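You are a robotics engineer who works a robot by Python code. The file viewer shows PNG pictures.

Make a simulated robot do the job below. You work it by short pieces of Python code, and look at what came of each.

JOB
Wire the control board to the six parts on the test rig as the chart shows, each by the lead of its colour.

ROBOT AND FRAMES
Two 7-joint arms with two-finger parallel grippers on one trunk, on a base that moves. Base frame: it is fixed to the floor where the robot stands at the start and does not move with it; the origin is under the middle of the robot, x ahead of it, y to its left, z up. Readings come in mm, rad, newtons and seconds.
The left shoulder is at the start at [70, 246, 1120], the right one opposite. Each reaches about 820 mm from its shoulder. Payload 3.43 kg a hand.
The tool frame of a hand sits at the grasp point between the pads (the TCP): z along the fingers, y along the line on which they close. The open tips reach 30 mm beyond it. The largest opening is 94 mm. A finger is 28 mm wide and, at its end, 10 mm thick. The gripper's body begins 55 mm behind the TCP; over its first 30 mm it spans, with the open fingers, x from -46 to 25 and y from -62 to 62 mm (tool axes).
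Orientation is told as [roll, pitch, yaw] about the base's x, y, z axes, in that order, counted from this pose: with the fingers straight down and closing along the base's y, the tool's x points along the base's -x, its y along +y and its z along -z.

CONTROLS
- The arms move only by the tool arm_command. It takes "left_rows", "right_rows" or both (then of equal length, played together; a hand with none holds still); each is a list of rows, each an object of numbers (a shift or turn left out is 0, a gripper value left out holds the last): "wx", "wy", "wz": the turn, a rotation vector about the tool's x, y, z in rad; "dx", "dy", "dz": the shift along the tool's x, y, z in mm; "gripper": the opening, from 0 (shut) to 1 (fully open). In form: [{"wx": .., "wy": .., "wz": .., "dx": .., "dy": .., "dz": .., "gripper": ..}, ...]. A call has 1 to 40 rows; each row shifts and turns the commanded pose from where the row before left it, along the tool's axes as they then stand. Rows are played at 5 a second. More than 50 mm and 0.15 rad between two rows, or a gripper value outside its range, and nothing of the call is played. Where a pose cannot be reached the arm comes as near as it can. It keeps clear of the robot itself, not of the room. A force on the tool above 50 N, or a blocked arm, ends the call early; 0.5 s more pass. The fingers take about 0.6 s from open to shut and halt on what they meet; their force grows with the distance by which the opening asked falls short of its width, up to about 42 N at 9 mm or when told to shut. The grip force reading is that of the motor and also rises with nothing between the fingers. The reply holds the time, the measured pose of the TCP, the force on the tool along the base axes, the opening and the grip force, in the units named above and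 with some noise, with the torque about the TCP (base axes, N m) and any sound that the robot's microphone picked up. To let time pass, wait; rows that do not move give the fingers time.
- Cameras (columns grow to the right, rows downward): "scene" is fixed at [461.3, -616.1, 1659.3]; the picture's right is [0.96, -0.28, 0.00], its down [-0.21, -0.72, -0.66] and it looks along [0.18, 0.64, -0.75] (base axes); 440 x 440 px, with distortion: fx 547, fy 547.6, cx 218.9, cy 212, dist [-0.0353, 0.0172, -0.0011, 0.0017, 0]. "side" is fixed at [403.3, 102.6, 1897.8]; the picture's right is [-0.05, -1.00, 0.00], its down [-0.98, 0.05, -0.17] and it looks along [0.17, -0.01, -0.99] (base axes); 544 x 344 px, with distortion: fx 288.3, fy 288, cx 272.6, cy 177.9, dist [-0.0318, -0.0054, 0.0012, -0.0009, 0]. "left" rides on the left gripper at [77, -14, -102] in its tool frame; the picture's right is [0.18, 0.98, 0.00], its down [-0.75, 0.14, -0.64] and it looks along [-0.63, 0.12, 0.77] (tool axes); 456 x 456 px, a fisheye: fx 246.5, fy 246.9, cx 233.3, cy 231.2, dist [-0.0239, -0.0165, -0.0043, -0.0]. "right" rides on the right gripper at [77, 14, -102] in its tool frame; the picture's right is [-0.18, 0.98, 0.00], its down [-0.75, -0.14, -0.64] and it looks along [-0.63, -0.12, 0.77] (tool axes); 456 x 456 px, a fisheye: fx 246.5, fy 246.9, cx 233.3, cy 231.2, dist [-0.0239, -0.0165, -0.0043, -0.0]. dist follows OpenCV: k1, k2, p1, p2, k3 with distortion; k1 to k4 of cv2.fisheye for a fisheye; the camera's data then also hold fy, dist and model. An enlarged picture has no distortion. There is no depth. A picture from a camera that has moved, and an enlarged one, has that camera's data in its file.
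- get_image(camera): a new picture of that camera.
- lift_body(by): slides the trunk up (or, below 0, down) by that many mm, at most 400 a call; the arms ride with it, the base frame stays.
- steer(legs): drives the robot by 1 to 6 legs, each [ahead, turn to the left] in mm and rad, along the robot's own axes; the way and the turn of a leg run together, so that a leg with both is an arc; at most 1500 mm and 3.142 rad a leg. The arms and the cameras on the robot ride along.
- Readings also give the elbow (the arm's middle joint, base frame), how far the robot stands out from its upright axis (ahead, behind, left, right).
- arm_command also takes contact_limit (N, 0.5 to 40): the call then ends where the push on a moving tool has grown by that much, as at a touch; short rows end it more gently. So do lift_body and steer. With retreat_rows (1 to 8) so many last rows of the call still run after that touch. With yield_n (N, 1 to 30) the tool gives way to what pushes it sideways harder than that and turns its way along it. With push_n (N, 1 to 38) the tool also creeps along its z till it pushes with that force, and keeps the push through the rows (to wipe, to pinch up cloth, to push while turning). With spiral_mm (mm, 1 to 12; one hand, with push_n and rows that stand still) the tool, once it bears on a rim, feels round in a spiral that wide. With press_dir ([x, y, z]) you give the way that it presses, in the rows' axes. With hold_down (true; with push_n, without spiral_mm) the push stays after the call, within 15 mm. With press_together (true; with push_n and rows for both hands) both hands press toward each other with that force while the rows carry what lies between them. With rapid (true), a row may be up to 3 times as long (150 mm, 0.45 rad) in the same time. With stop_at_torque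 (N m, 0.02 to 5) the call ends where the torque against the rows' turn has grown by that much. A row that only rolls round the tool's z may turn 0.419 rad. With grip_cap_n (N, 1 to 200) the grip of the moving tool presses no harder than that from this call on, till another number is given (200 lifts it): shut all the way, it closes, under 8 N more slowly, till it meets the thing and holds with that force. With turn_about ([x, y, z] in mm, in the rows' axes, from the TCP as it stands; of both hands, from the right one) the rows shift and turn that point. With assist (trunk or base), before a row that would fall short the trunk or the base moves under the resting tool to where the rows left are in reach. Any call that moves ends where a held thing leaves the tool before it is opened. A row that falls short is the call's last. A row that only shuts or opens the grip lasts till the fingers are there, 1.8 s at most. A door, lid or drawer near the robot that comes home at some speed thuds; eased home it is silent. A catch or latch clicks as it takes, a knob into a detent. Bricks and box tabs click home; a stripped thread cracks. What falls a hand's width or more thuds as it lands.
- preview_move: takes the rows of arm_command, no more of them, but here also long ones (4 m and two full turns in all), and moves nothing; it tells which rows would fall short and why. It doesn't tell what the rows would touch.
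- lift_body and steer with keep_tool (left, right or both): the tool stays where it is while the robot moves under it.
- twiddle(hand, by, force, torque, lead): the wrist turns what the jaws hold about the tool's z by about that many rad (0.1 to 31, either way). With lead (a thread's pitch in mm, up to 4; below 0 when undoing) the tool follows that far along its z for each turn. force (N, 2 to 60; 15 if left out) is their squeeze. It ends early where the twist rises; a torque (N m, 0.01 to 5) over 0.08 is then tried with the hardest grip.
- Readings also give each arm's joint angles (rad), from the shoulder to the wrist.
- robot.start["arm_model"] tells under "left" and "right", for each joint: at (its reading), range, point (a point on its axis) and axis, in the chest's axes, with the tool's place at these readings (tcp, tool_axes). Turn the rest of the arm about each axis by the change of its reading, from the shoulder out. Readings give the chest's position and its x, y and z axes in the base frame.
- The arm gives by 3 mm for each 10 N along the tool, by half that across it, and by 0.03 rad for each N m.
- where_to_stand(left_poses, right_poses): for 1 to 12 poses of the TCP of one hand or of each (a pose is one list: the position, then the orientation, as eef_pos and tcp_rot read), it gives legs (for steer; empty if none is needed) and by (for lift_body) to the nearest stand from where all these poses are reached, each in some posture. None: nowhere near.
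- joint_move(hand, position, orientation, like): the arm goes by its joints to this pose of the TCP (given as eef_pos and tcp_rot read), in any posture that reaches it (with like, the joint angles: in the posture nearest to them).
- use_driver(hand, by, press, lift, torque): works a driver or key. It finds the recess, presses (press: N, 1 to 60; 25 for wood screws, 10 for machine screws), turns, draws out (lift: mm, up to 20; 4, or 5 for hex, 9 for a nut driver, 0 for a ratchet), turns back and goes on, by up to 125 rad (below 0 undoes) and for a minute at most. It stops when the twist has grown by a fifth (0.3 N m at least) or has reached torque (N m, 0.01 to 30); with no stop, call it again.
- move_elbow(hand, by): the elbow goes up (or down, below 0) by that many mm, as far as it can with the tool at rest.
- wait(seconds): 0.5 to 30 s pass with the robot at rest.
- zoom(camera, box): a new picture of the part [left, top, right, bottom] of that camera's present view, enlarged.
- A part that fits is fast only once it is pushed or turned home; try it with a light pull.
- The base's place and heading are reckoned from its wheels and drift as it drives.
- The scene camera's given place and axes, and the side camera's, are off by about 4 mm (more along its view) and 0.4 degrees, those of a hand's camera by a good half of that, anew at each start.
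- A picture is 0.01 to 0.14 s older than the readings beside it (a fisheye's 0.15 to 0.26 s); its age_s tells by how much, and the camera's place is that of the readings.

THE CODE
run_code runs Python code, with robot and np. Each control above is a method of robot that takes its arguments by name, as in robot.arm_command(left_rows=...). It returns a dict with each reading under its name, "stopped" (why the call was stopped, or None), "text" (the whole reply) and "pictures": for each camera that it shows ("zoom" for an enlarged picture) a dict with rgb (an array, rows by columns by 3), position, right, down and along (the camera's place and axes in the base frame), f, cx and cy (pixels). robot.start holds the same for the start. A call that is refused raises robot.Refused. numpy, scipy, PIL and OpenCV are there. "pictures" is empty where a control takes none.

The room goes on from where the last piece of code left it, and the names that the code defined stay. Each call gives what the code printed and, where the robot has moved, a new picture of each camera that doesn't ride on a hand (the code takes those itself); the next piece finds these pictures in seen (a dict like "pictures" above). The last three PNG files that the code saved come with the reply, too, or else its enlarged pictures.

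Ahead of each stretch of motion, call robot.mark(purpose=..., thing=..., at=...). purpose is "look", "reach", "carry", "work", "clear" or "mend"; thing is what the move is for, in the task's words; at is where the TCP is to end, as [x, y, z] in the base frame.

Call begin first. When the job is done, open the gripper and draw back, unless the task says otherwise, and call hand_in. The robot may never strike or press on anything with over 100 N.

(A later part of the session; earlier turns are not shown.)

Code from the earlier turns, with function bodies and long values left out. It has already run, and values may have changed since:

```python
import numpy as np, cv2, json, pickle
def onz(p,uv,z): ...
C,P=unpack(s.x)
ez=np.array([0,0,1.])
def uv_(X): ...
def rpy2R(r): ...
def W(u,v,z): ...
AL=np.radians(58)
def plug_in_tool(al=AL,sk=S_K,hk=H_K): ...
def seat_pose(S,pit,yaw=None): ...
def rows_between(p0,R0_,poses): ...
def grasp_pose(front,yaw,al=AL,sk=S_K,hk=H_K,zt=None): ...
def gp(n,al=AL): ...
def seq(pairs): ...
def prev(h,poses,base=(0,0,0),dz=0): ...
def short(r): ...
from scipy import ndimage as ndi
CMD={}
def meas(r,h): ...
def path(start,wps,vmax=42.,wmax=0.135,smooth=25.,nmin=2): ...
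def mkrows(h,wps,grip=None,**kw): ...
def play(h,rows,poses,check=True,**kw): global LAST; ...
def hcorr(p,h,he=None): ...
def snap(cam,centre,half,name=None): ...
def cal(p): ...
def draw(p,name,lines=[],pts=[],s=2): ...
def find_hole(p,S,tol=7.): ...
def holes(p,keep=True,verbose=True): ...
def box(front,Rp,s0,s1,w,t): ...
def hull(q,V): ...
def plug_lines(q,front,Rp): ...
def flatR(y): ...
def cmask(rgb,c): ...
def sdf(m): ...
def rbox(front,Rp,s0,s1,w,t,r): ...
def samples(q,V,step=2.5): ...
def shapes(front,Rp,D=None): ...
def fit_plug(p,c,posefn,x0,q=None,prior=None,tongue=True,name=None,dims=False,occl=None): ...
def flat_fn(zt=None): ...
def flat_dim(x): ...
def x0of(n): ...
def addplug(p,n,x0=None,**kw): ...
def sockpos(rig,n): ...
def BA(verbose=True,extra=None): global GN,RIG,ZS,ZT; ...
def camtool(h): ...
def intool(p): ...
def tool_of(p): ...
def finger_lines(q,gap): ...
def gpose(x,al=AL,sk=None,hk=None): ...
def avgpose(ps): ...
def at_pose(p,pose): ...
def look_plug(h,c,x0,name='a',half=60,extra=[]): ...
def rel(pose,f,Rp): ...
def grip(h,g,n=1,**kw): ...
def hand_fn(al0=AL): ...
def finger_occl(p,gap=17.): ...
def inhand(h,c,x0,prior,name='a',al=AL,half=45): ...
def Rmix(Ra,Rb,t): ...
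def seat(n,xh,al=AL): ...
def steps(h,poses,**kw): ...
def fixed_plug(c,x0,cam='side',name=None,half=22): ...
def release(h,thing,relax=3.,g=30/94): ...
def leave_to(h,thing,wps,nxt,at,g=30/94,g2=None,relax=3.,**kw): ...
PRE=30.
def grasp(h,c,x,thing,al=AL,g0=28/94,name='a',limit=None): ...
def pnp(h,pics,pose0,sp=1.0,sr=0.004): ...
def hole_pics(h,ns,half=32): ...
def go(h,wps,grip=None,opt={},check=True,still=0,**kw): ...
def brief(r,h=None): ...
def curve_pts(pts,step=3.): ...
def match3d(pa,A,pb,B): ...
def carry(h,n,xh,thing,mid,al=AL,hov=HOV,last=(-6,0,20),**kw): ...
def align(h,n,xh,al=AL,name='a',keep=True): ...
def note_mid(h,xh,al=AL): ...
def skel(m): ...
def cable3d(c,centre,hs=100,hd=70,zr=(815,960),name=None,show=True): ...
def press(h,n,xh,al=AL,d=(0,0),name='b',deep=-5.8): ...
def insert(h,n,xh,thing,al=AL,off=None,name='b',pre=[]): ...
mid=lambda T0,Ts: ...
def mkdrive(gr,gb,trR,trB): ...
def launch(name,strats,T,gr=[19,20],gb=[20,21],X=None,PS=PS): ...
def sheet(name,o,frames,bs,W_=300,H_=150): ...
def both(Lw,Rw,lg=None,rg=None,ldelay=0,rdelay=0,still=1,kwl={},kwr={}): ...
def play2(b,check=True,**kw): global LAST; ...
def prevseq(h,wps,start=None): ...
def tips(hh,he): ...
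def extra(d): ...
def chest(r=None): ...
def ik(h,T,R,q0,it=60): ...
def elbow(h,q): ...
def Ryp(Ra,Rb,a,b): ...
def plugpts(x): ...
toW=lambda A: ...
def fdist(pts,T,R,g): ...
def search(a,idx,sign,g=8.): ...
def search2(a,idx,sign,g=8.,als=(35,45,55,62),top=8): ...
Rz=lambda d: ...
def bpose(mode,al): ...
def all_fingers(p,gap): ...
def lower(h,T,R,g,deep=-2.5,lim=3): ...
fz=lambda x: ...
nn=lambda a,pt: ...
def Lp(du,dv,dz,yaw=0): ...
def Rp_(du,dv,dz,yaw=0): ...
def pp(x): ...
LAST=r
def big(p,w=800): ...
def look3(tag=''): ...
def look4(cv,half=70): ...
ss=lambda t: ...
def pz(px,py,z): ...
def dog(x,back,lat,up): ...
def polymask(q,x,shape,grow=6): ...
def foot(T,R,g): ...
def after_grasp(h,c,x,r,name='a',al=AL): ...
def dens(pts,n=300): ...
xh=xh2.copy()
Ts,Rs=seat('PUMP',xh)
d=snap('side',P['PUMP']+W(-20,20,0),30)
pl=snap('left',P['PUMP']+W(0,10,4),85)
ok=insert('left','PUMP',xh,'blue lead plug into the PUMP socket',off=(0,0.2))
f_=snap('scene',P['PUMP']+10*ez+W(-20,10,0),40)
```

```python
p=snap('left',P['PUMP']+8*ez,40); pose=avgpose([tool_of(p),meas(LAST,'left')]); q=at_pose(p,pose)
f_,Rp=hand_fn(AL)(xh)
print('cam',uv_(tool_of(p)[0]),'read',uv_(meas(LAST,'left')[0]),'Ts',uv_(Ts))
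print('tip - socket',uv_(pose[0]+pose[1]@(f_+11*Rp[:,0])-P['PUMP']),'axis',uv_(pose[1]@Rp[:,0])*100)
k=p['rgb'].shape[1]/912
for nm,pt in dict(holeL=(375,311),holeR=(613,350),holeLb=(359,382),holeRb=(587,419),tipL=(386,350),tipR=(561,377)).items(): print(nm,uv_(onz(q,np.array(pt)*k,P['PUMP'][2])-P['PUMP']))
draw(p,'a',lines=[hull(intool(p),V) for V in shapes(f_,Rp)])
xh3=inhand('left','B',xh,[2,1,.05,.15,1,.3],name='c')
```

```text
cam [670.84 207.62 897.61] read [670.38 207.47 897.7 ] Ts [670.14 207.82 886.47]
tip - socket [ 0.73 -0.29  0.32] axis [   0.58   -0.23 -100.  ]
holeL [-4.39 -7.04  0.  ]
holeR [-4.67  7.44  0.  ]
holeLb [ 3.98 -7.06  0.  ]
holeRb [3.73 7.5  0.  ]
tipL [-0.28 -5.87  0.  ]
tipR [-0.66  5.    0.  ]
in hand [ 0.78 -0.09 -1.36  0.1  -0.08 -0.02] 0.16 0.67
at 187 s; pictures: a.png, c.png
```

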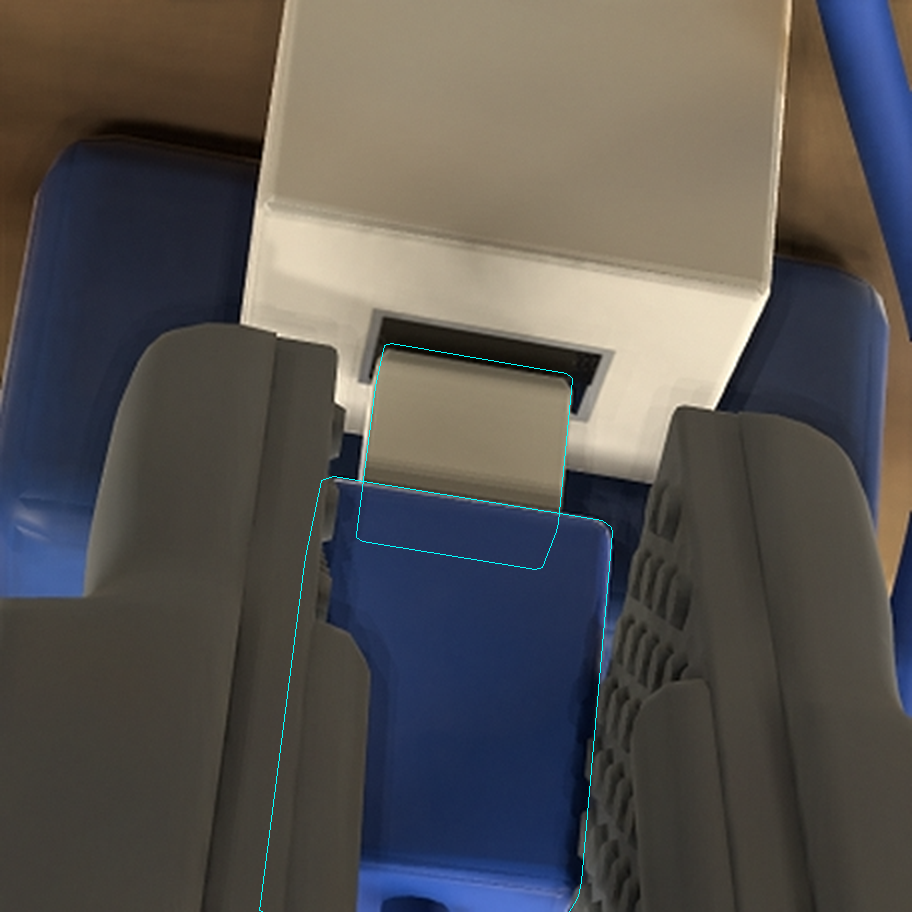

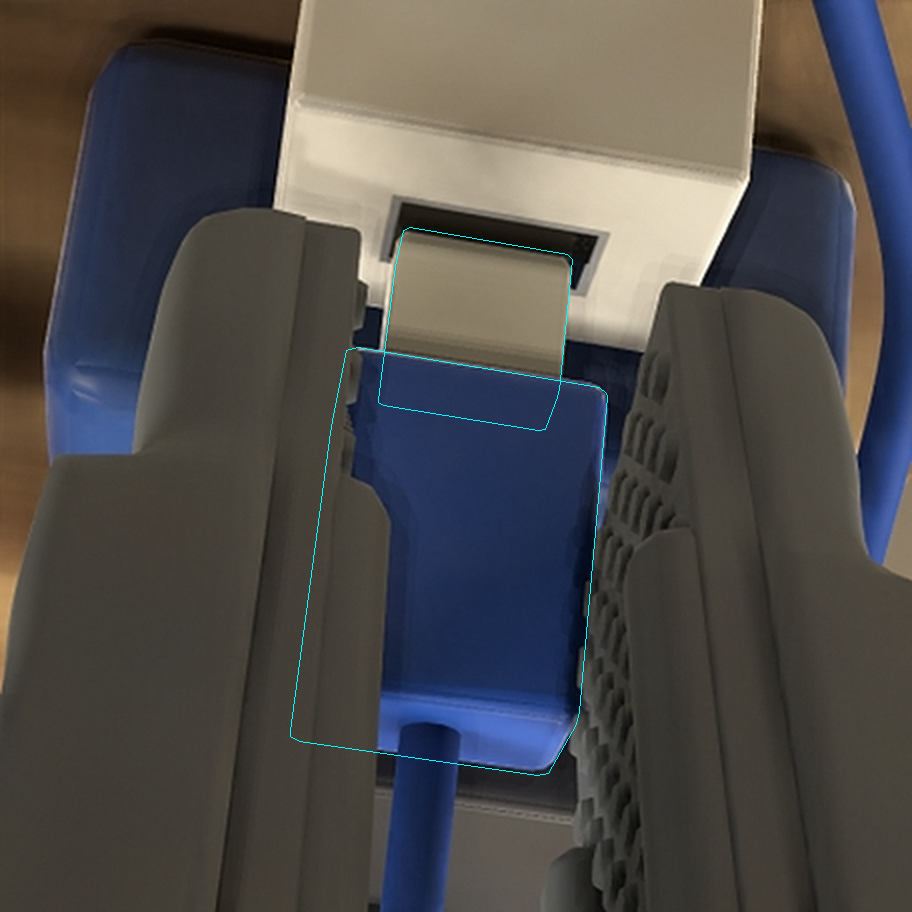

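```python
CMD['left']=pose
ok=insert('left','PUMP',xh,'blue lead plug into the PUMP socket',off=(-0.95,0.35),pre=[11.3]); print(ok)
f_=snap('scene',P['PUMP']+10*ez+W(-20,10,0),40); big(f_).save('c.png')
```

```text
left uvz [669.93 208.75 892.6 ] rpy [  0.3 -32.1  16.2] F [-0.  -0.7  5. ] gap 16.8 41.8 q [ 2.28 -0.01 -0.02  2.04 -0.09  0.37 -0.06] t 188.1 chest z 1205.6
entered: above seat 6.1
left uvz [668.19 207.81 886.6 ] rpy [  0.4 -32.9  16.2] F [-1.8 -0.2 16.9] gap 16.8 42.1 q [ 2.25 -0.01 -0.02  2.03 -0.1   0.4  -0.06] t 189.2 chest z 1205.0
['heard: snap']
pressed: above seat [-1.95 -0.01  0.13] snap True
left uvz [669.32 209.14 888.4 ] rpy [  0.1 -31.6  16.1] F [-0.  -1.5 -4.2] gap 16.8 41.7 q [ 2.27 -0.01 -0.02  2.03 -0.09  0.36 -0.06] t 189.9 chest z 1203.4
pulled: above seat [-0.82  1.32  1.93]
True
at 190 s; pictures: scene, side, b.png, c.png
```

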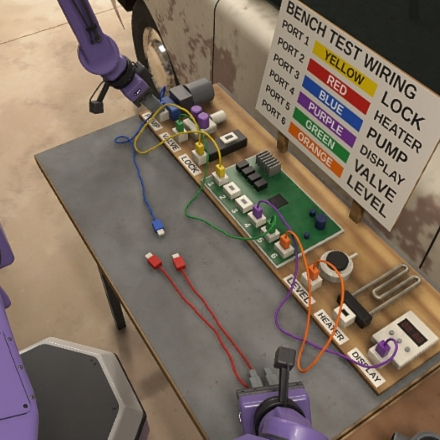

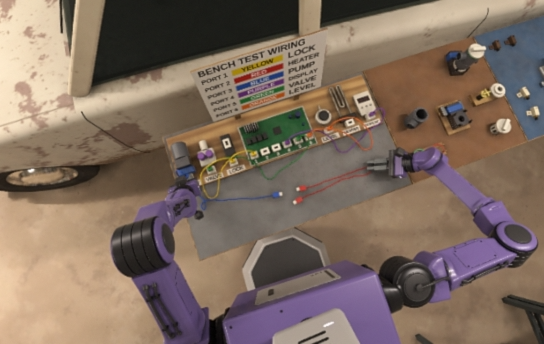

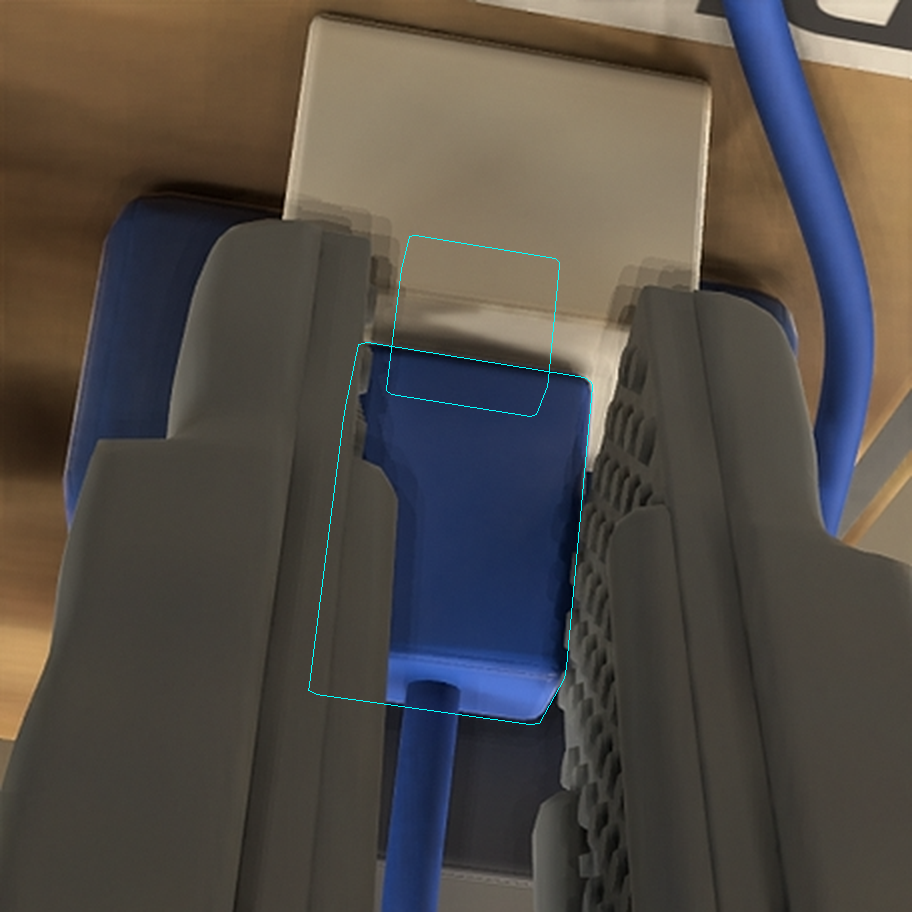

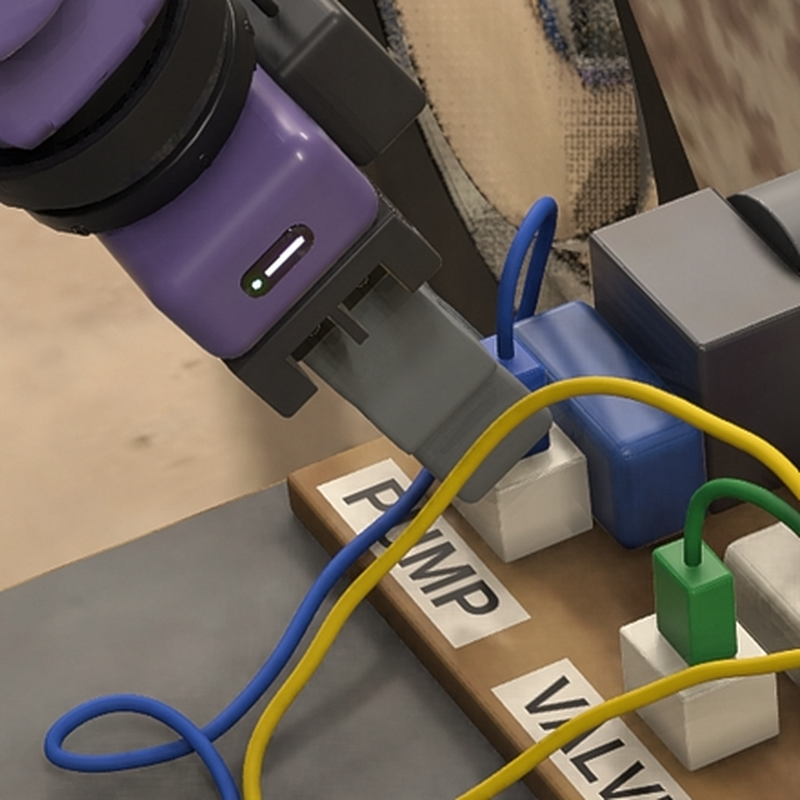

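```python
d=snap('side',W(540,-60,826),40); big(d,1000).save('b.png')
e=snap('scene',W(540,-60,826),37); big(e).save('c.png')
m=cmask(d['rgb'],'W'); q=cal(d); lab,n=ndi.label(m)
for k in range(1,n+1):
    if (lab==k).sum()>150: print(uv_(onz(q,np.array(ndi.center_of_mass(lab==k))[::-1],829.)))
```

```text
[666.52  32.03 829.  ]
[668.3   42.68 829.  ]
[ 521.03 -160.04  829.  ]
[525.34 -93.38 829.  ]
[ 478.69 -131.94  829.  ]
at 190 s; pictures: b.png, c.png
```

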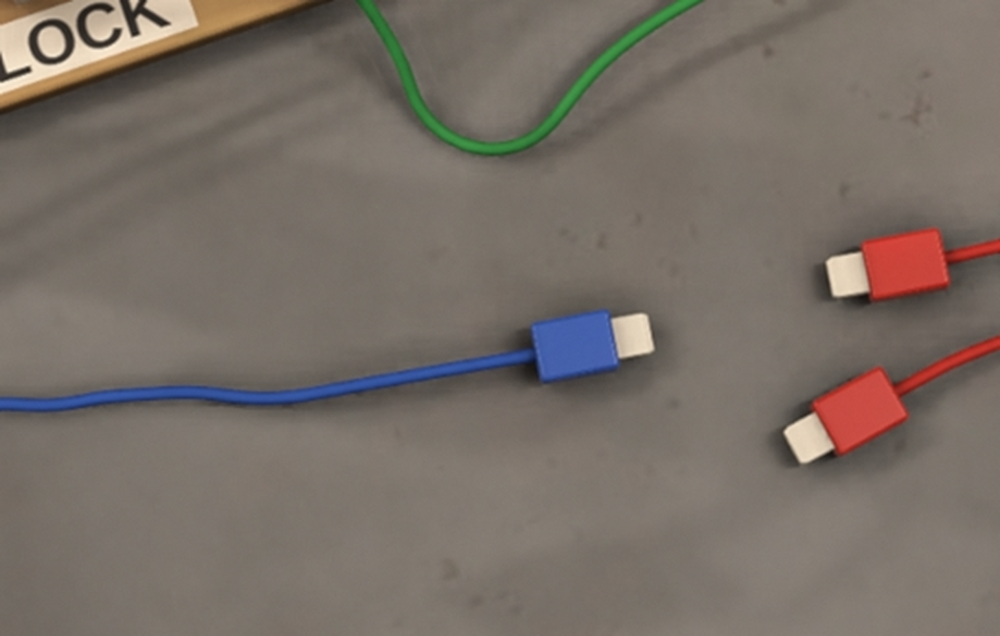

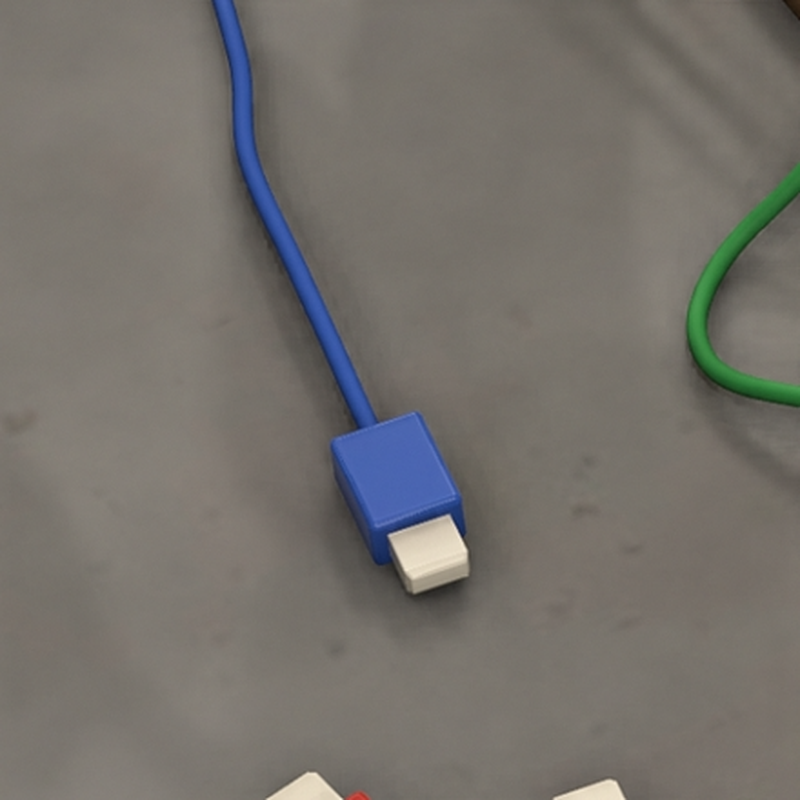

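```python
xB=fixed_plug('B',[526.5,-87.5,-100.],'side'); xB2=fixed_plug('B',xB,'scene'); xB=(xB+xB2)/2
Tg,Rg=gpose(xB); T0,Rc0=CMD['left']
out=(T0-3*ez-30*Rc0[:,2]+6*ez,Rc0)
wps=[(W(612,200,938),Ryp(Rc0,Rg,.2,.12)),(W(560,80,925),Ryp(Rc0,Rg,.7,.65)),(Tg+W(3,14,44),Ryp(Rc0,Rg,.97,.97)),(Tg+PRE*ez,Rg)]
rows,poses=mkrows('left',[out]+wps)
print(len(rows),robot.preview_move(left_rows=rows)['text'])
qq=np.array(LAST['left_joint angles'])
for T_,R_ in poses:
    qq,ok=ik('left',T_,R_,qq)
    print(uv_(T_).round(0),'tip',uv_(T_+R_@[0,0,30]).round(0),'cam',uv_(T_+R_@[77,-14,-102]).round(0),'bodyR',uv_(T_+R_@[-46,62,-55]).round(0),uv_(T_+R_@[-46,-62,-55]).round(0),qq.round(2),ok)
```

```text
side plug [526.39 -88.14 -98.62] 0.12 0.88
scene plug [526.84 -86.86 -98.83] 0.16 0.72
18 every row is in reach
[663. 208. 901.] tip [678. 208. 875.] cam [544. 193. 947.] bodyR [673. 270. 972.] [674. 146. 972.] [ 2.32 -0.02 -0.02  2.08 -0.07  0.35 -0.05] True
[646. 206. 921.] tip [660. 207. 895.] cam [529. 185. 972.] bodyR [655. 269. 991.] [662. 146. 992.] [ 2.42 -0.05 -0.01  2.15  0.    0.28 -0.  ] True
[629. 203. 930.] tip [642. 205. 903.] cam [519. 171. 989.] bodyR [636. 268. 999.] [ 657.  146. 1000.] [ 2.48 -0.12 -0.    2.18  0.14  0.16  0.08] True
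[614. 197. 936.] tip [625. 200. 908.] cam [ 514.  155. 1004.] bodyR [ 620.  264. 1003.] [ 654.  145. 1004.] [ 2.52 -0.18  0.01  2.19  0.27  0.01  0.18] True
[606. 185. 936.] tip [613. 187. 907.] cam [ 515.  138. 1015.] bodyR [610. 255. 999.] [ 655.  140. 1003.] [ 2.53 -0.2   0.02  2.16  0.37 -0.14  0.28] True
[599. 170. 935.] tip [604. 170. 905.] cam [ 520.  121. 1024.] bodyR [603. 244. 993.] [ 657.  133. 1000.] [ 2.52 -0.2   0.03  2.12  0.45 -0.28  0.37] True
[592. 155. 933.] tip [595. 154. 903.] cam [ 525.  106. 1031.] bodyR [595. 233. 986.] [659. 128. 995.] [ 2.51 -0.19  0.04  2.08  0.51 -0.4   0.46] True
[586. 140. 931.] tip [586. 137. 902.] cam [ 532.   92. 1038.] bodyR [586. 221. 979.] [659. 122. 989.] [ 2.49 -0.17  0.06  2.05  0.58 -0.51  0.56] True
[579. 124. 930.] tip [577. 120. 900.] cam [ 539.   80. 1043.] bodyR [576. 209. 972.] [659. 117. 981.] [ 2.46 -0.14  0.07  2.01  0.64 -0.61  0.65] True
[573. 109. 928.] tip [568. 102. 899.] cam [ 546.   69. 1047.] bodyR [565. 196. 966.] [656. 112. 973.] [ 2.43 -0.11  0.08  1.98  0.69 -0.7   0.73] True
[566.  94. 926.] tip [560.  85. 898.] cam [ 553.   60. 1050.] bodyR [554. 182. 959.] [653. 106. 963.] [ 2.39 -0.08  0.1   1.95  0.75 -0.77  0.81] True
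[560.  75. 923.] tip [553.  64. 897.] cam [ 558.   50. 1049.] bodyR [543. 165. 950.] [647.  98. 952.] [ 2.35 -0.03  0.13  1.93  0.8  -0.8   0.86] True
[554.  51. 917.] tip [547.  36. 892.] cam [ 560.   38. 1045.] bodyR [531. 141. 937.] [641.  83. 939.] [ 2.29  0.03  0.18  1.93  0.86 -0.78  0.85] True
[549.  25. 910.] tip [541.   7. 887.] cam [ 561.   26. 1038.] bodyR [519. 114. 922.] [633.  65. 925.] [ 2.22  0.1   0.25  1.92  0.93 -0.74  0.82] True
[543.  -2. 903.] tip [537. -22. 882.] cam [ 560.   13. 1030.] bodyR [507.  86. 907.] [624.  47. 910.] [ 2.13  0.18  0.32  1.92  0.99 -0.68  0.75] True
[537. -28. 895.] tip [532. -51. 876.] cam [ 557.    1. 1018.] bodyR [494.  56. 892.] [614.  27. 893.] [ 2.02  0.25  0.41  1.91  1.07 -0.61  0.66] True
[533. -49. 883.] tip [529. -74. 867.] cam [ 554.  -10. 1004.] bodyR [484.  31. 875.] [606.  10. 875.] [ 1.89  0.31  0.5   1.88  1.13 -0.55  0.55] True
[531. -56. 878.] tip [528. -81. 862.] cam [552. -13. 998.] bodyR [481.  23. 869.] [603.   4. 869.] [ 1.85  0.33  0.53  1.87  1.15 -0.54  0.51] True
at 190 s; pictures: scene, side, 973_zoom.png, 975_zoom.png
```

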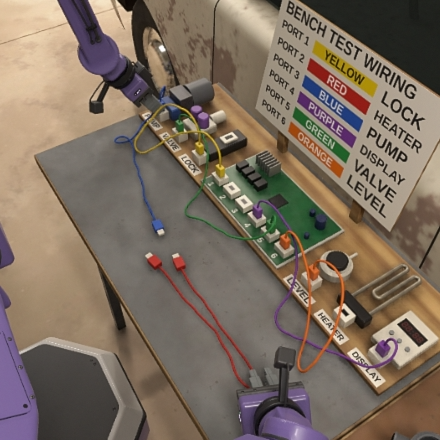

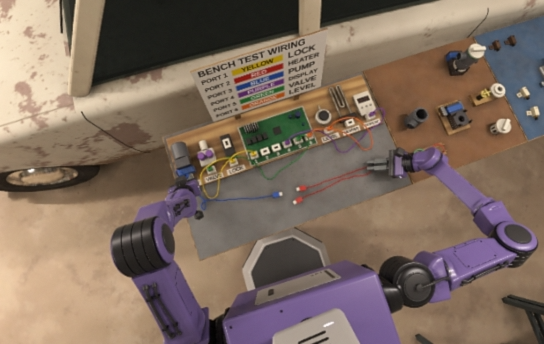

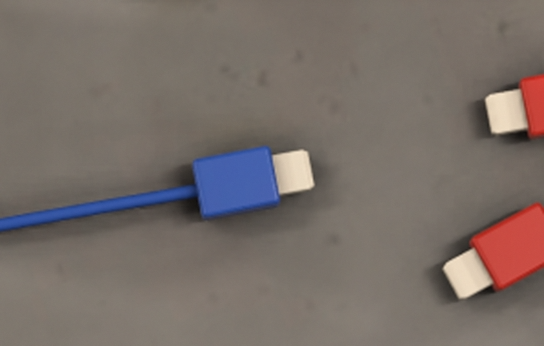

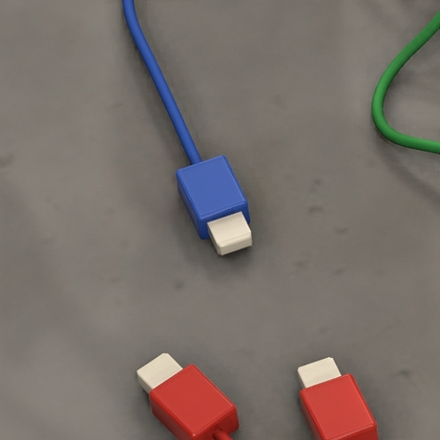

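```python
r=leave_to('left','blue lead plug in the PUMP socket',wps,'other plug of the blue lead',Tg,relax=2.5,g2=28/94,still=1)
xB=look_plug('left','B',xB)
e=snap('scene',W(630,170,850),55); big(e).save('c.png')
```

```text
left uvz [530.03 -55.85 878.2 ] rpy [ 0.3 57.8 98.1] F [-0.3  0.5 -0.1] gap 28.4 0.1 q [ 1.84  0.33  0.54  1.87  1.12 -0.52  0.53] t 194.9 chest z 1205.8
rows 19 err [-1.37  0.49 -0.17] [ 0.22  0.22 -0.13]
plug [524.91 -88.35 -98.66] 0.13 0.96
at 195 s; pictures: scene, side, a.png, c.png
```

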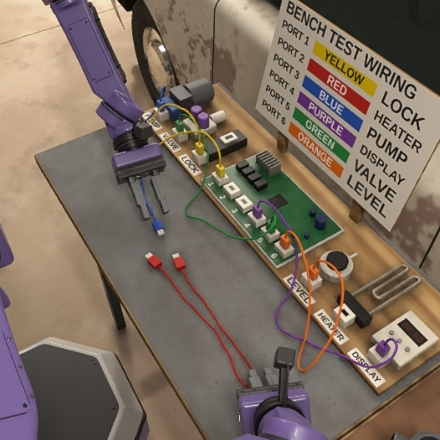

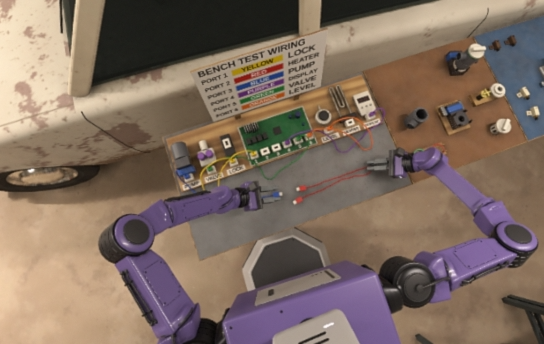

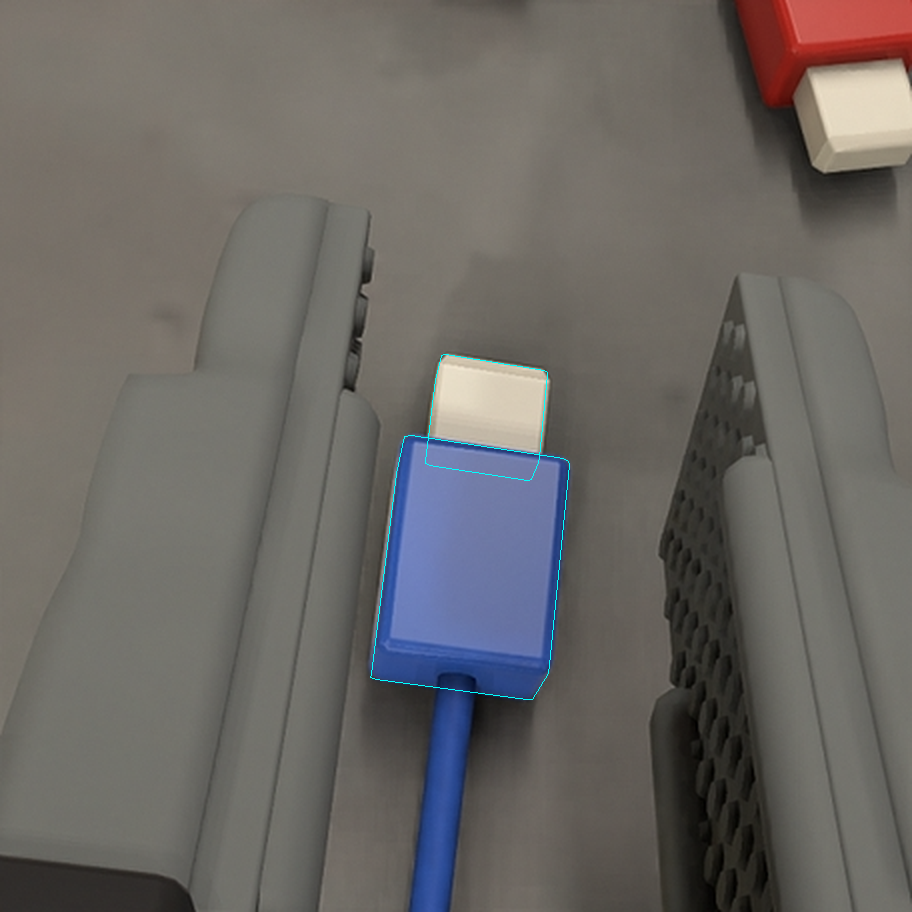

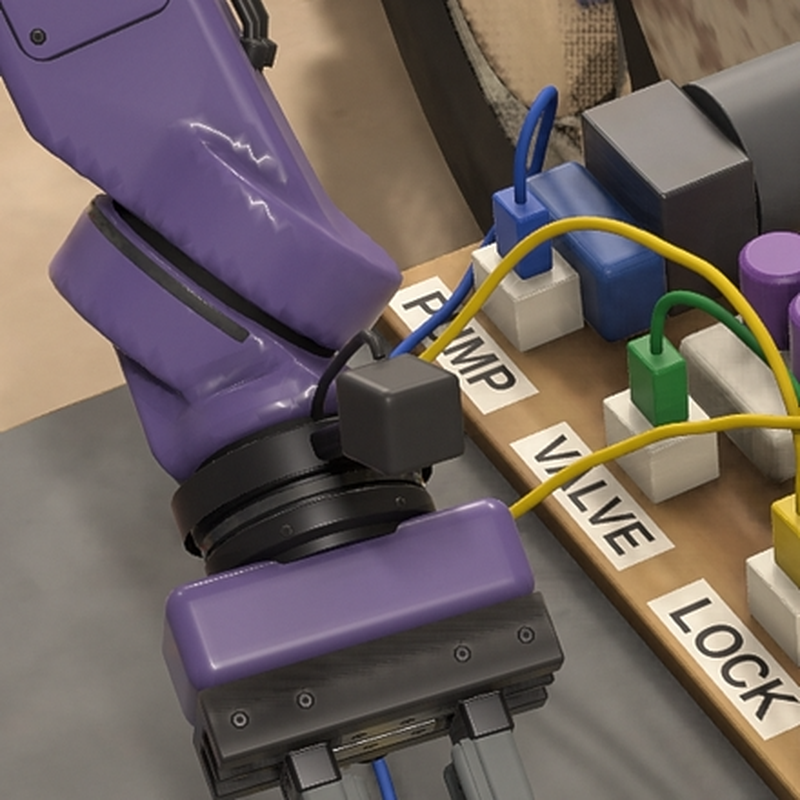

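```python
xh=grasp('left','B',xB,'other plug of the blue lead',g0=28/94,limit=4)
Ts,Rs=seat('p3',xh); T0,Rc0=CMD['left']; print(uv_(Ts))
wps=[(T0+W(2,0,42),Ryp(Rc0,Rs,.03,.06)),(W(570,-85,938),Ryp(Rc0,Rs,.35,.35)),(Ts+W(-45,6,68),Ryp(Rc0,Rs,.8,.8)),(Ts+W(0,0,48),Rs),(Ts+18*ez,Rs)]
rows,poses=mkrows('left',wps)
print(len(rows),robot.preview_move(left_rows=rows)['text'])
qq=np.array(LAST['left_joint angles']); f_,Rp=hand_fn(AL)(xh)
for T_,R_ in poses:
    qq,ok=ik('left',T_,R_,qq)
    print(uv_(T_).round(0),'tip',uv_(T_+R_@(f_+11*Rp[:,0])).round(0),'cam',uv_(T_+R_@[77,-14,-102]).round(0),qq.round(2),ok)
```

```text
left uvz [530.57 -56.85 848.  ] rpy [ 0.  58.4 97.6] F [-0.2 -0.2  1.4] gap 28.4 0.0 q [ 1.73  0.33  0.55  1.79  1.11 -0.54  0.48] t 196.6 chest z 1205.8
left uvz [530.33 -56.57 848.1 ] rpy [ 0.  58.3 98.1] F [-0.2  0.4  1.3] gap 16.7 41.6 q [ 1.73  0.33  0.56  1.79  1.12 -0.53  0.48] t 197.2 chest z 1205.8
z [849.3 848.1 848.4] dn -0.22
lean err 0.29
in hand [-0.15 -0.31 -0.38  0.29 -0.19  0.01] 0.09 1.0
[ 670.81 -135.33  885.46]
19 every row is in reach
[531. -57. 860.] tip [524. -98. 837.] cam [552. -17. 981.] [ 1.79  0.31  0.54  1.82  1.1  -0.52  0.52] True
[535. -59. 888.] tip [526. -97. 860.] cam [ 555.  -30. 1011.] [ 1.95  0.22  0.49  1.86  1.07 -0.52  0.65] True
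[542. -64. 902.] tip [531. -99. 871.] cam [ 559.  -47. 1028.] [ 2.06  0.09  0.45  1.84  1.01 -0.58  0.8 ] True
[549. -69. 912.] tip [ 537. -101.  878.] cam [ 563.  -65. 1040.] [ 2.14 -0.04  0.41  1.79  0.96 -0.66  0.94] True
[557. -75. 922.] tip [ 543. -102.  884.] cam [ 565.  -83. 1050.] [ 2.2  -0.16  0.39  1.73  0.91 -0.75  1.05] True
[564. -81. 931.] tip [ 550. -104.  891.] cam [ 567.  -99. 1058.] [ 2.25 -0.26  0.37  1.67  0.86 -0.83  1.15] True
[572. -87. 938.] tip [ 558. -105.  895.] cam [ 565. -115. 1063.] [ 2.29 -0.35  0.35  1.61  0.82 -0.89  1.21] True
[580. -93. 941.] tip [ 568. -108.  897.] cam [ 561. -127. 1063.] [ 2.31 -0.4   0.36  1.57  0.73 -0.89  1.24] True
[587. -99. 943.] tip [ 578. -110.  897.] cam [ 556. -138. 1061.] [ 2.31 -0.4   0.41  1.54  0.53 -0.86  1.32] True
[ 595. -105.  945.] tip [ 588. -113.  898.] cam [ 551. -147. 1058.] [ 2.3  -0.4   0.46  1.5   0.32 -0.84  1.41] True
[ 603. -111.  947.] tip [ 599. -116.  899.] cam [ 546. -155. 1054.] [ 2.29 -0.4   0.51  1.47  0.11 -0.84  1.51] True
[ 611. -117.  949.] tip [ 611. -119.  901.] cam [ 541. -162. 1048.] [ 2.27 -0.4   0.56  1.45 -0.1  -0.85  1.61] True
[ 618. -123.  951.] tip [ 622. -123.  903.] cam [ 538. -166. 1042.] [ 2.25 -0.4   0.6   1.42 -0.3  -0.88  1.7 ] True
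[ 627. -128.  951.] tip [ 635. -126.  904.] cam [ 536. -168. 1032.] [ 2.22 -0.4   0.64  1.41 -0.5  -0.9   1.77] True
[ 640. -131.  947.] tip [ 653. -129.  901.] cam [ 538. -165. 1018.] [ 2.19 -0.4   0.65  1.41 -0.69 -0.87  1.82] True
[ 654. -133.  941.] tip [ 671. -131.  896.] cam [ 543. -158. 1001.] [ 2.16 -0.4   0.65  1.42 -0.9  -0.82  1.88] True
[ 665. -135.  930.] tip [ 686. -134.  887.] cam [ 549. -152.  981.] [ 2.12 -0.4   0.64  1.42 -1.11 -0.79  1.96] True
[ 670. -135.  912.] tip [ 692. -135.  869.] cam [ 551. -150.  959.] [ 2.05 -0.4   0.63  1.4  -1.24 -0.79  2.02] True
[ 671. -135.  903.] tip [ 693. -135.  861.] cam [ 552. -149.  950.] [ 2.02 -0.4   0.62  1.39 -1.28 -0.79  2.04] True
at 197 s; pictures: scene, side, a.png
```

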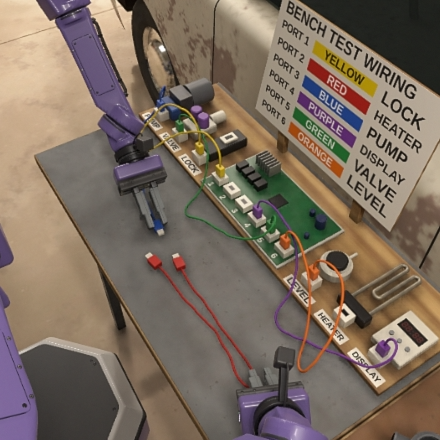

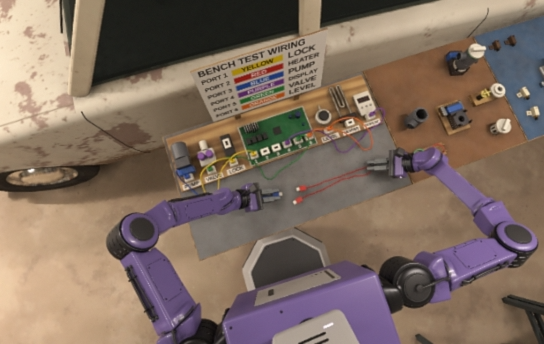

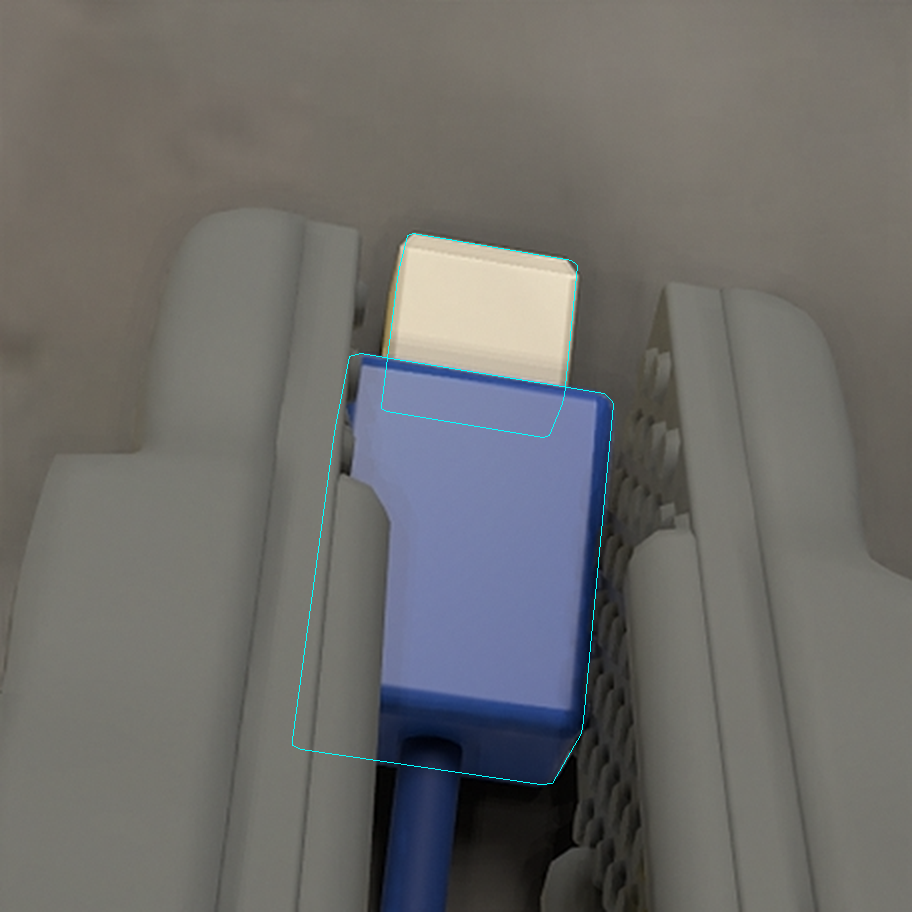

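```python
robot.mark(purpose='carry',thing='blue lead plug to port 3',at=[float(a) for a in Ts])
r=go('left',wps,still=2)
xh2=inhand('left','B',xh,[2,1,.05,.15,1,.3],name=None)
ok=align('left','p3',xh2); print(ok)
e=snap('scene',W(650,60,860),85); big(e,1000).save('b.png')
d=snap('side',W(640,40,860),70); big(d,1100).save('c.png')
```

```text
left uvz [ 669.88 -136.52  904.2 ] rpy [ -0.3 -31.7  16.7] F [0.1 0.7 0.2] gap 16.7 42.2 q [ 1.78 -0.15  0.93  1.4  -1.55 -1.16  2.11] t 203.3 chest z 1204.0
rows 21 err [-0.94 -1.19  0.74] [-0.1  -0.01 -0.11]
in hand [-0.07 -0.2  -0.38  0.3  -0.15  0.  ] 0.09 0.89
cam [ 670.29 -135.48  902.87] read [ 669.88 -136.52  904.2 ] cmd [ 670.81 -135.33  903.46]
pnp ['p2', 'p3'] shift [ 1.45  0.34 -0.61] [ 0.8  -0.56 -1.64] rms 0.55
tip - socket [ 0.71 -0.54  6.38] axis [  -0.01   -0.14 -100.  ]
True
at 203 s; pictures: scene, side, a.png, b.png, c.png
```

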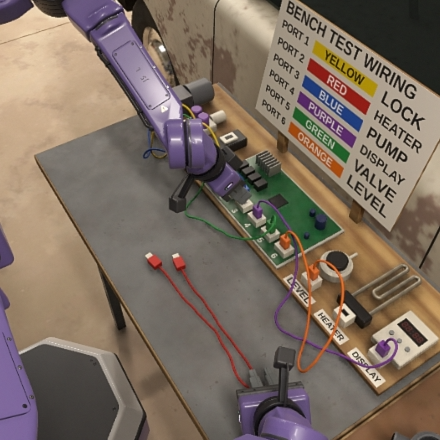

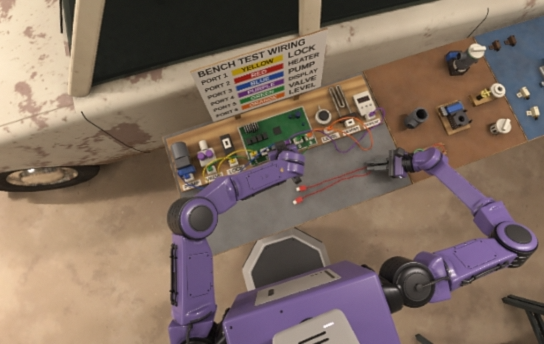

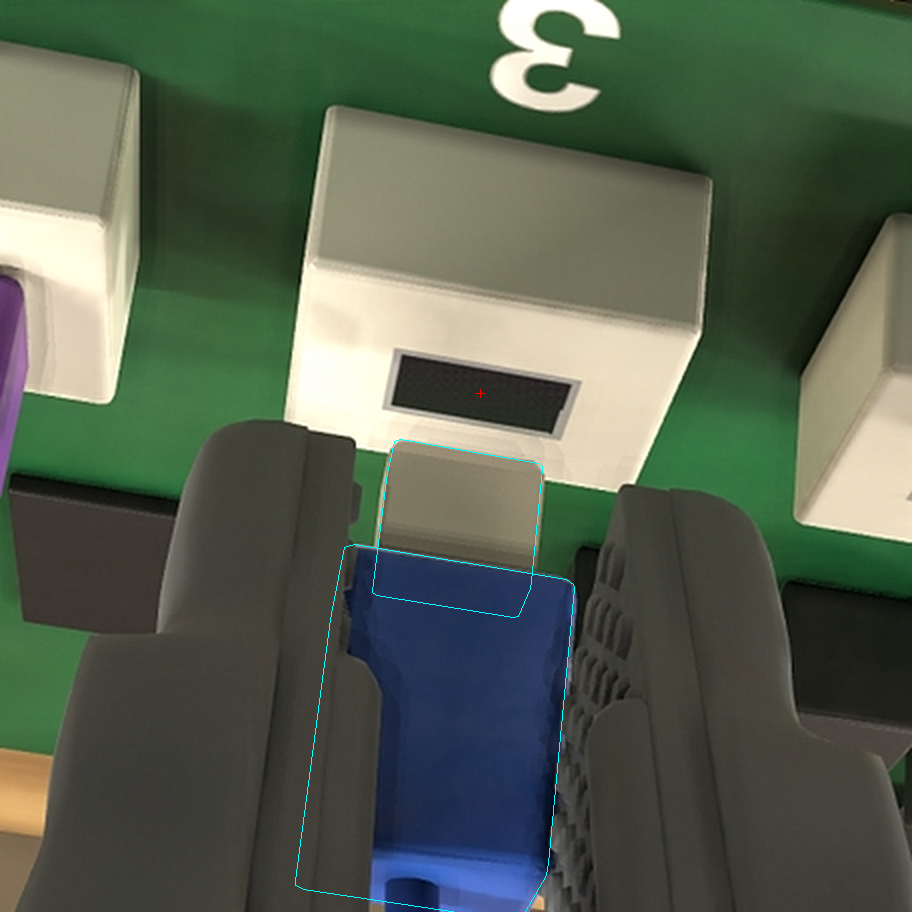

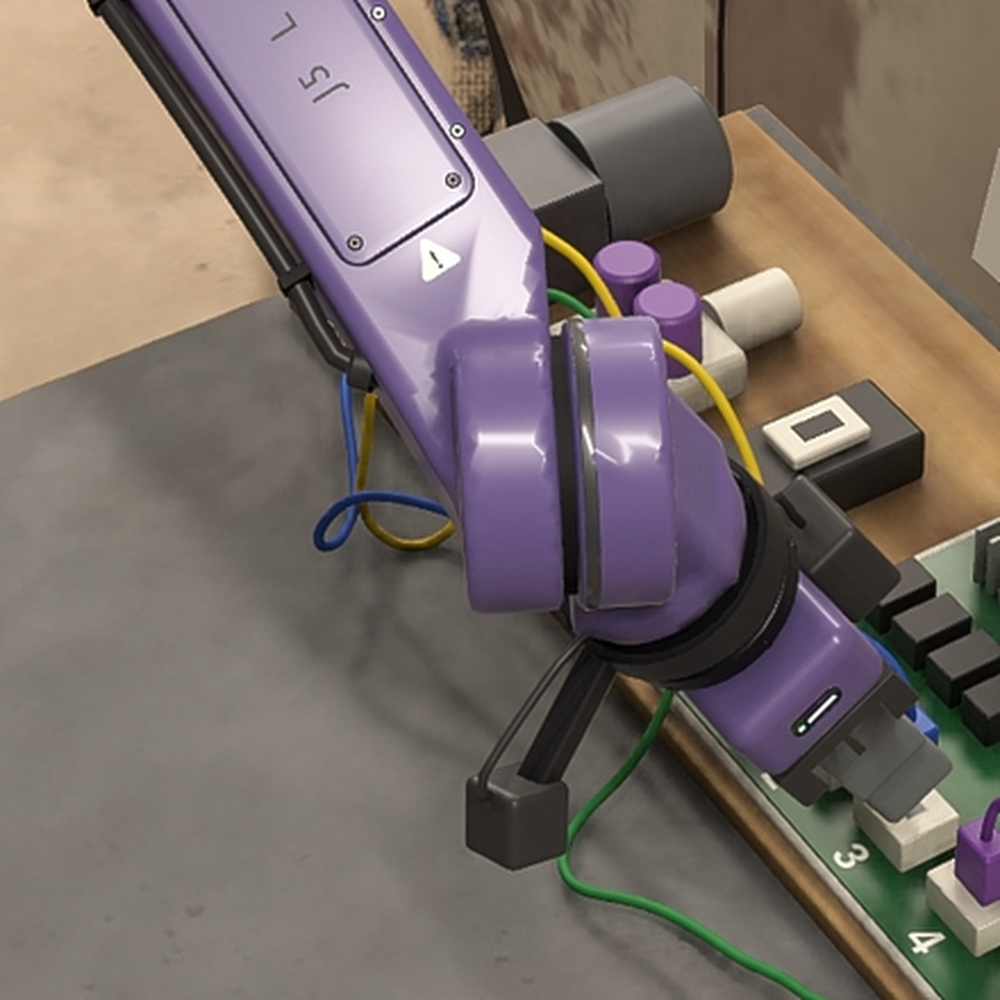

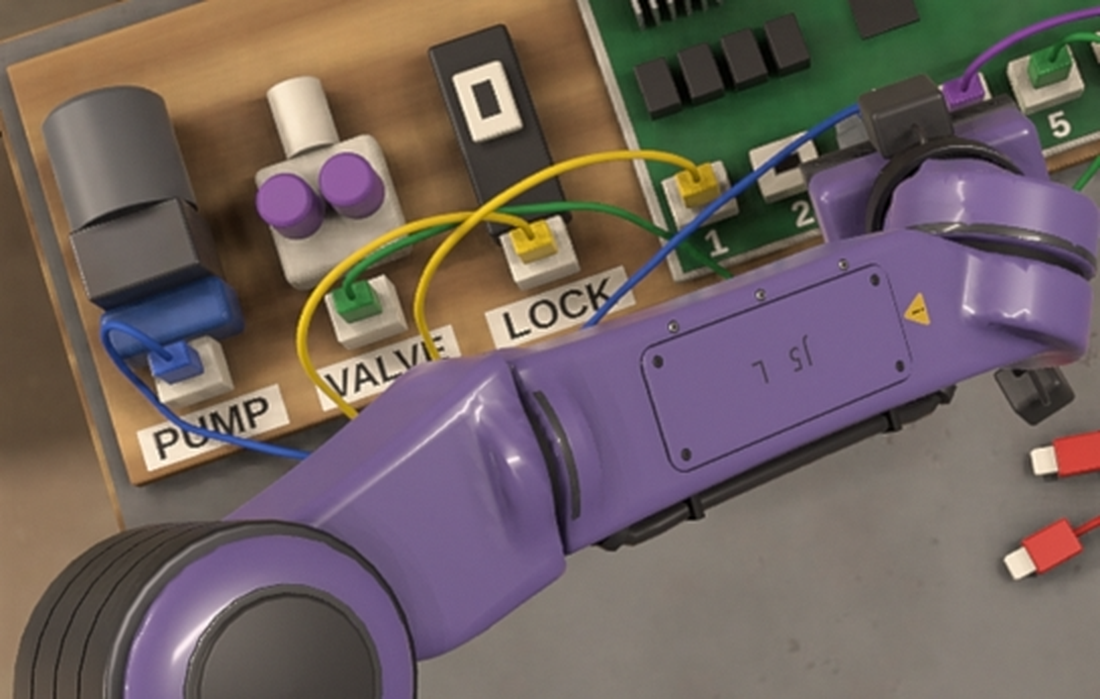

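```python
xh=xh2
ok=insert('left','p3',xh,'blue lead plug into port 3',off=(-0.3,0.2)); print(ok)
```

```text
left uvz [ 670.72 -135.1   891.1 ] rpy [ -0.2 -32.3  16.7] F [2.4 1.  3.1] gap 16.7 42.5 q [ 1.76 -0.17  0.91  1.39 -1.58 -1.14  2.13] t 204.7 chest z 1204.0
entered: above seat 5.6
left uvz [ 671.32 -135.18  886.3 ] rpy [ -0.1 -32.4  16.6] F [ 4.3  1.  10.4] gap 16.7 41.9 q [ 1.74 -0.18  0.9   1.37 -1.59 -1.13  2.13] t 205.9 chest z 1204.7
['heard: snap']
pressed: above seat [0.5  0.07 0.76] snap True
left uvz [ 671.83 -135.22  886.6 ] rpy [ -0.1 -31.6  16.6] F [ 3.8  0.8 -3.5] gap 16.7 41.9 q [ 1.74 -0.17  0.91  1.38 -1.58 -1.14  2.12] t 206.7 chest z 1203.3
pulled: above seat [1.01 0.02 1.06]
True
at 207 s; pictures: scene, side, b.png
```

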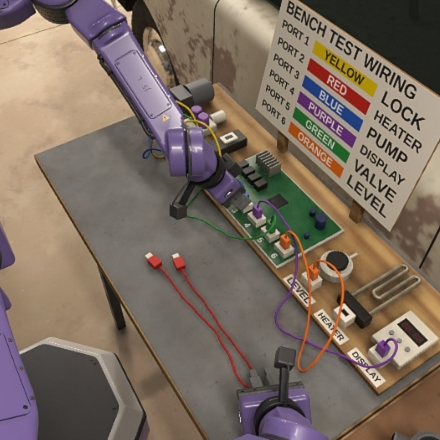

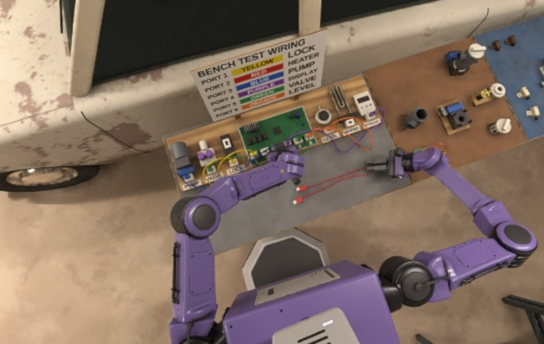

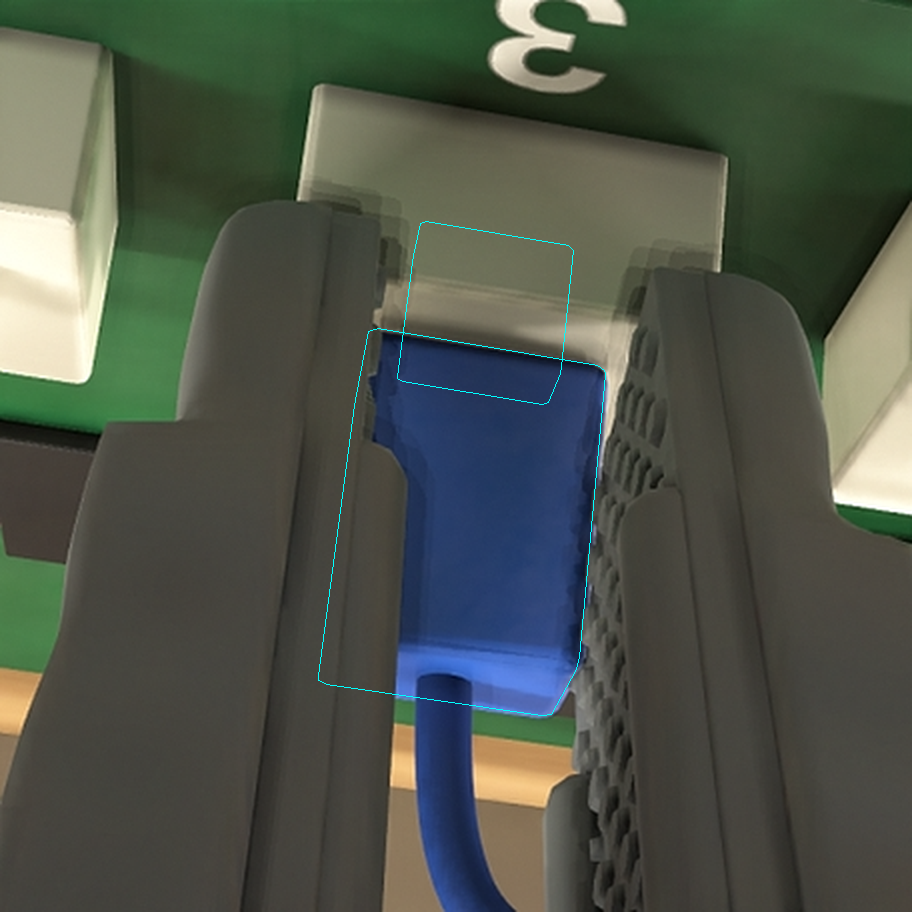

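```python
T0,Rc0=CMD['left']
Rpk=rpy2R(np.radians([0,-20,25])); Tpk=W(500,300,1010)
out=(T0-2*ez-34*Rc0[:,2]+4*ez,Rc0)
wps=[out,(W(605,-120,962),Rc0),(W(545,60,1000),Rmix(Rc0,Rpk,.5)),(Tpk,Rpk)]
rows,poses=mkrows('left',wps); print(len(rows),robot.preview_move(left_rows=rows)['text'])
rows,poses=release('left','blue lead plug in port 3',2.,30/94); r=play('left',rows,poses,check=False)
robot.mark(purpose='clear',thing='blue lead plug in port 3',at=[float(a) for a in Tpk])
r=go('left',wps,grip=[30/94,30/94,50/94,60/94])
e=snap('scene',W(650,40,860),95); big(e,1000).save('b.png')
d=snap('side',W(640,30,860),70); big(d,1100).save('c.png')
```

```text
15 left hand would fall short: row 10, 11, 12, 13, 14 (row 10: joint 4 at its end (1 is at the shoulder); short by 11.0 mm and 0.0 rad; the last pose is in reach with the trunk moved by -150.0 mm; with assist the robot looks for a place from which the rows are in reach)
PREVIEW left hand would fall short: row 10, 11, 12, 13, 14, 15 (row 10: joint 4 at its end (1 is at the shoulder); short by 10.0 mm and 0.0 rad; the last pose is in reach with the trunk moved by -150.0 mm; with assist the robot looks for a place from which the rows are in reach)
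Traceback (most recent call last):
  File "code131", line 9, in <module>
    r=go('left',wps,grip=[30/94,30/94,50/94,60/94])
  File "code45", line 4, in go
    r=play(h,rows,poses,check,**opt); brief(r,h)
  File "code20", line 41, in play
    if 'every row' not in pv['text']: print('PREVIEW',pv['text']); raise RuntimeError('short')
                                                                   ^^^^^^^^^^^^^^^^^^^^^^^^^^^
RuntimeError: short
at 208 s; pictures: scene, side
```

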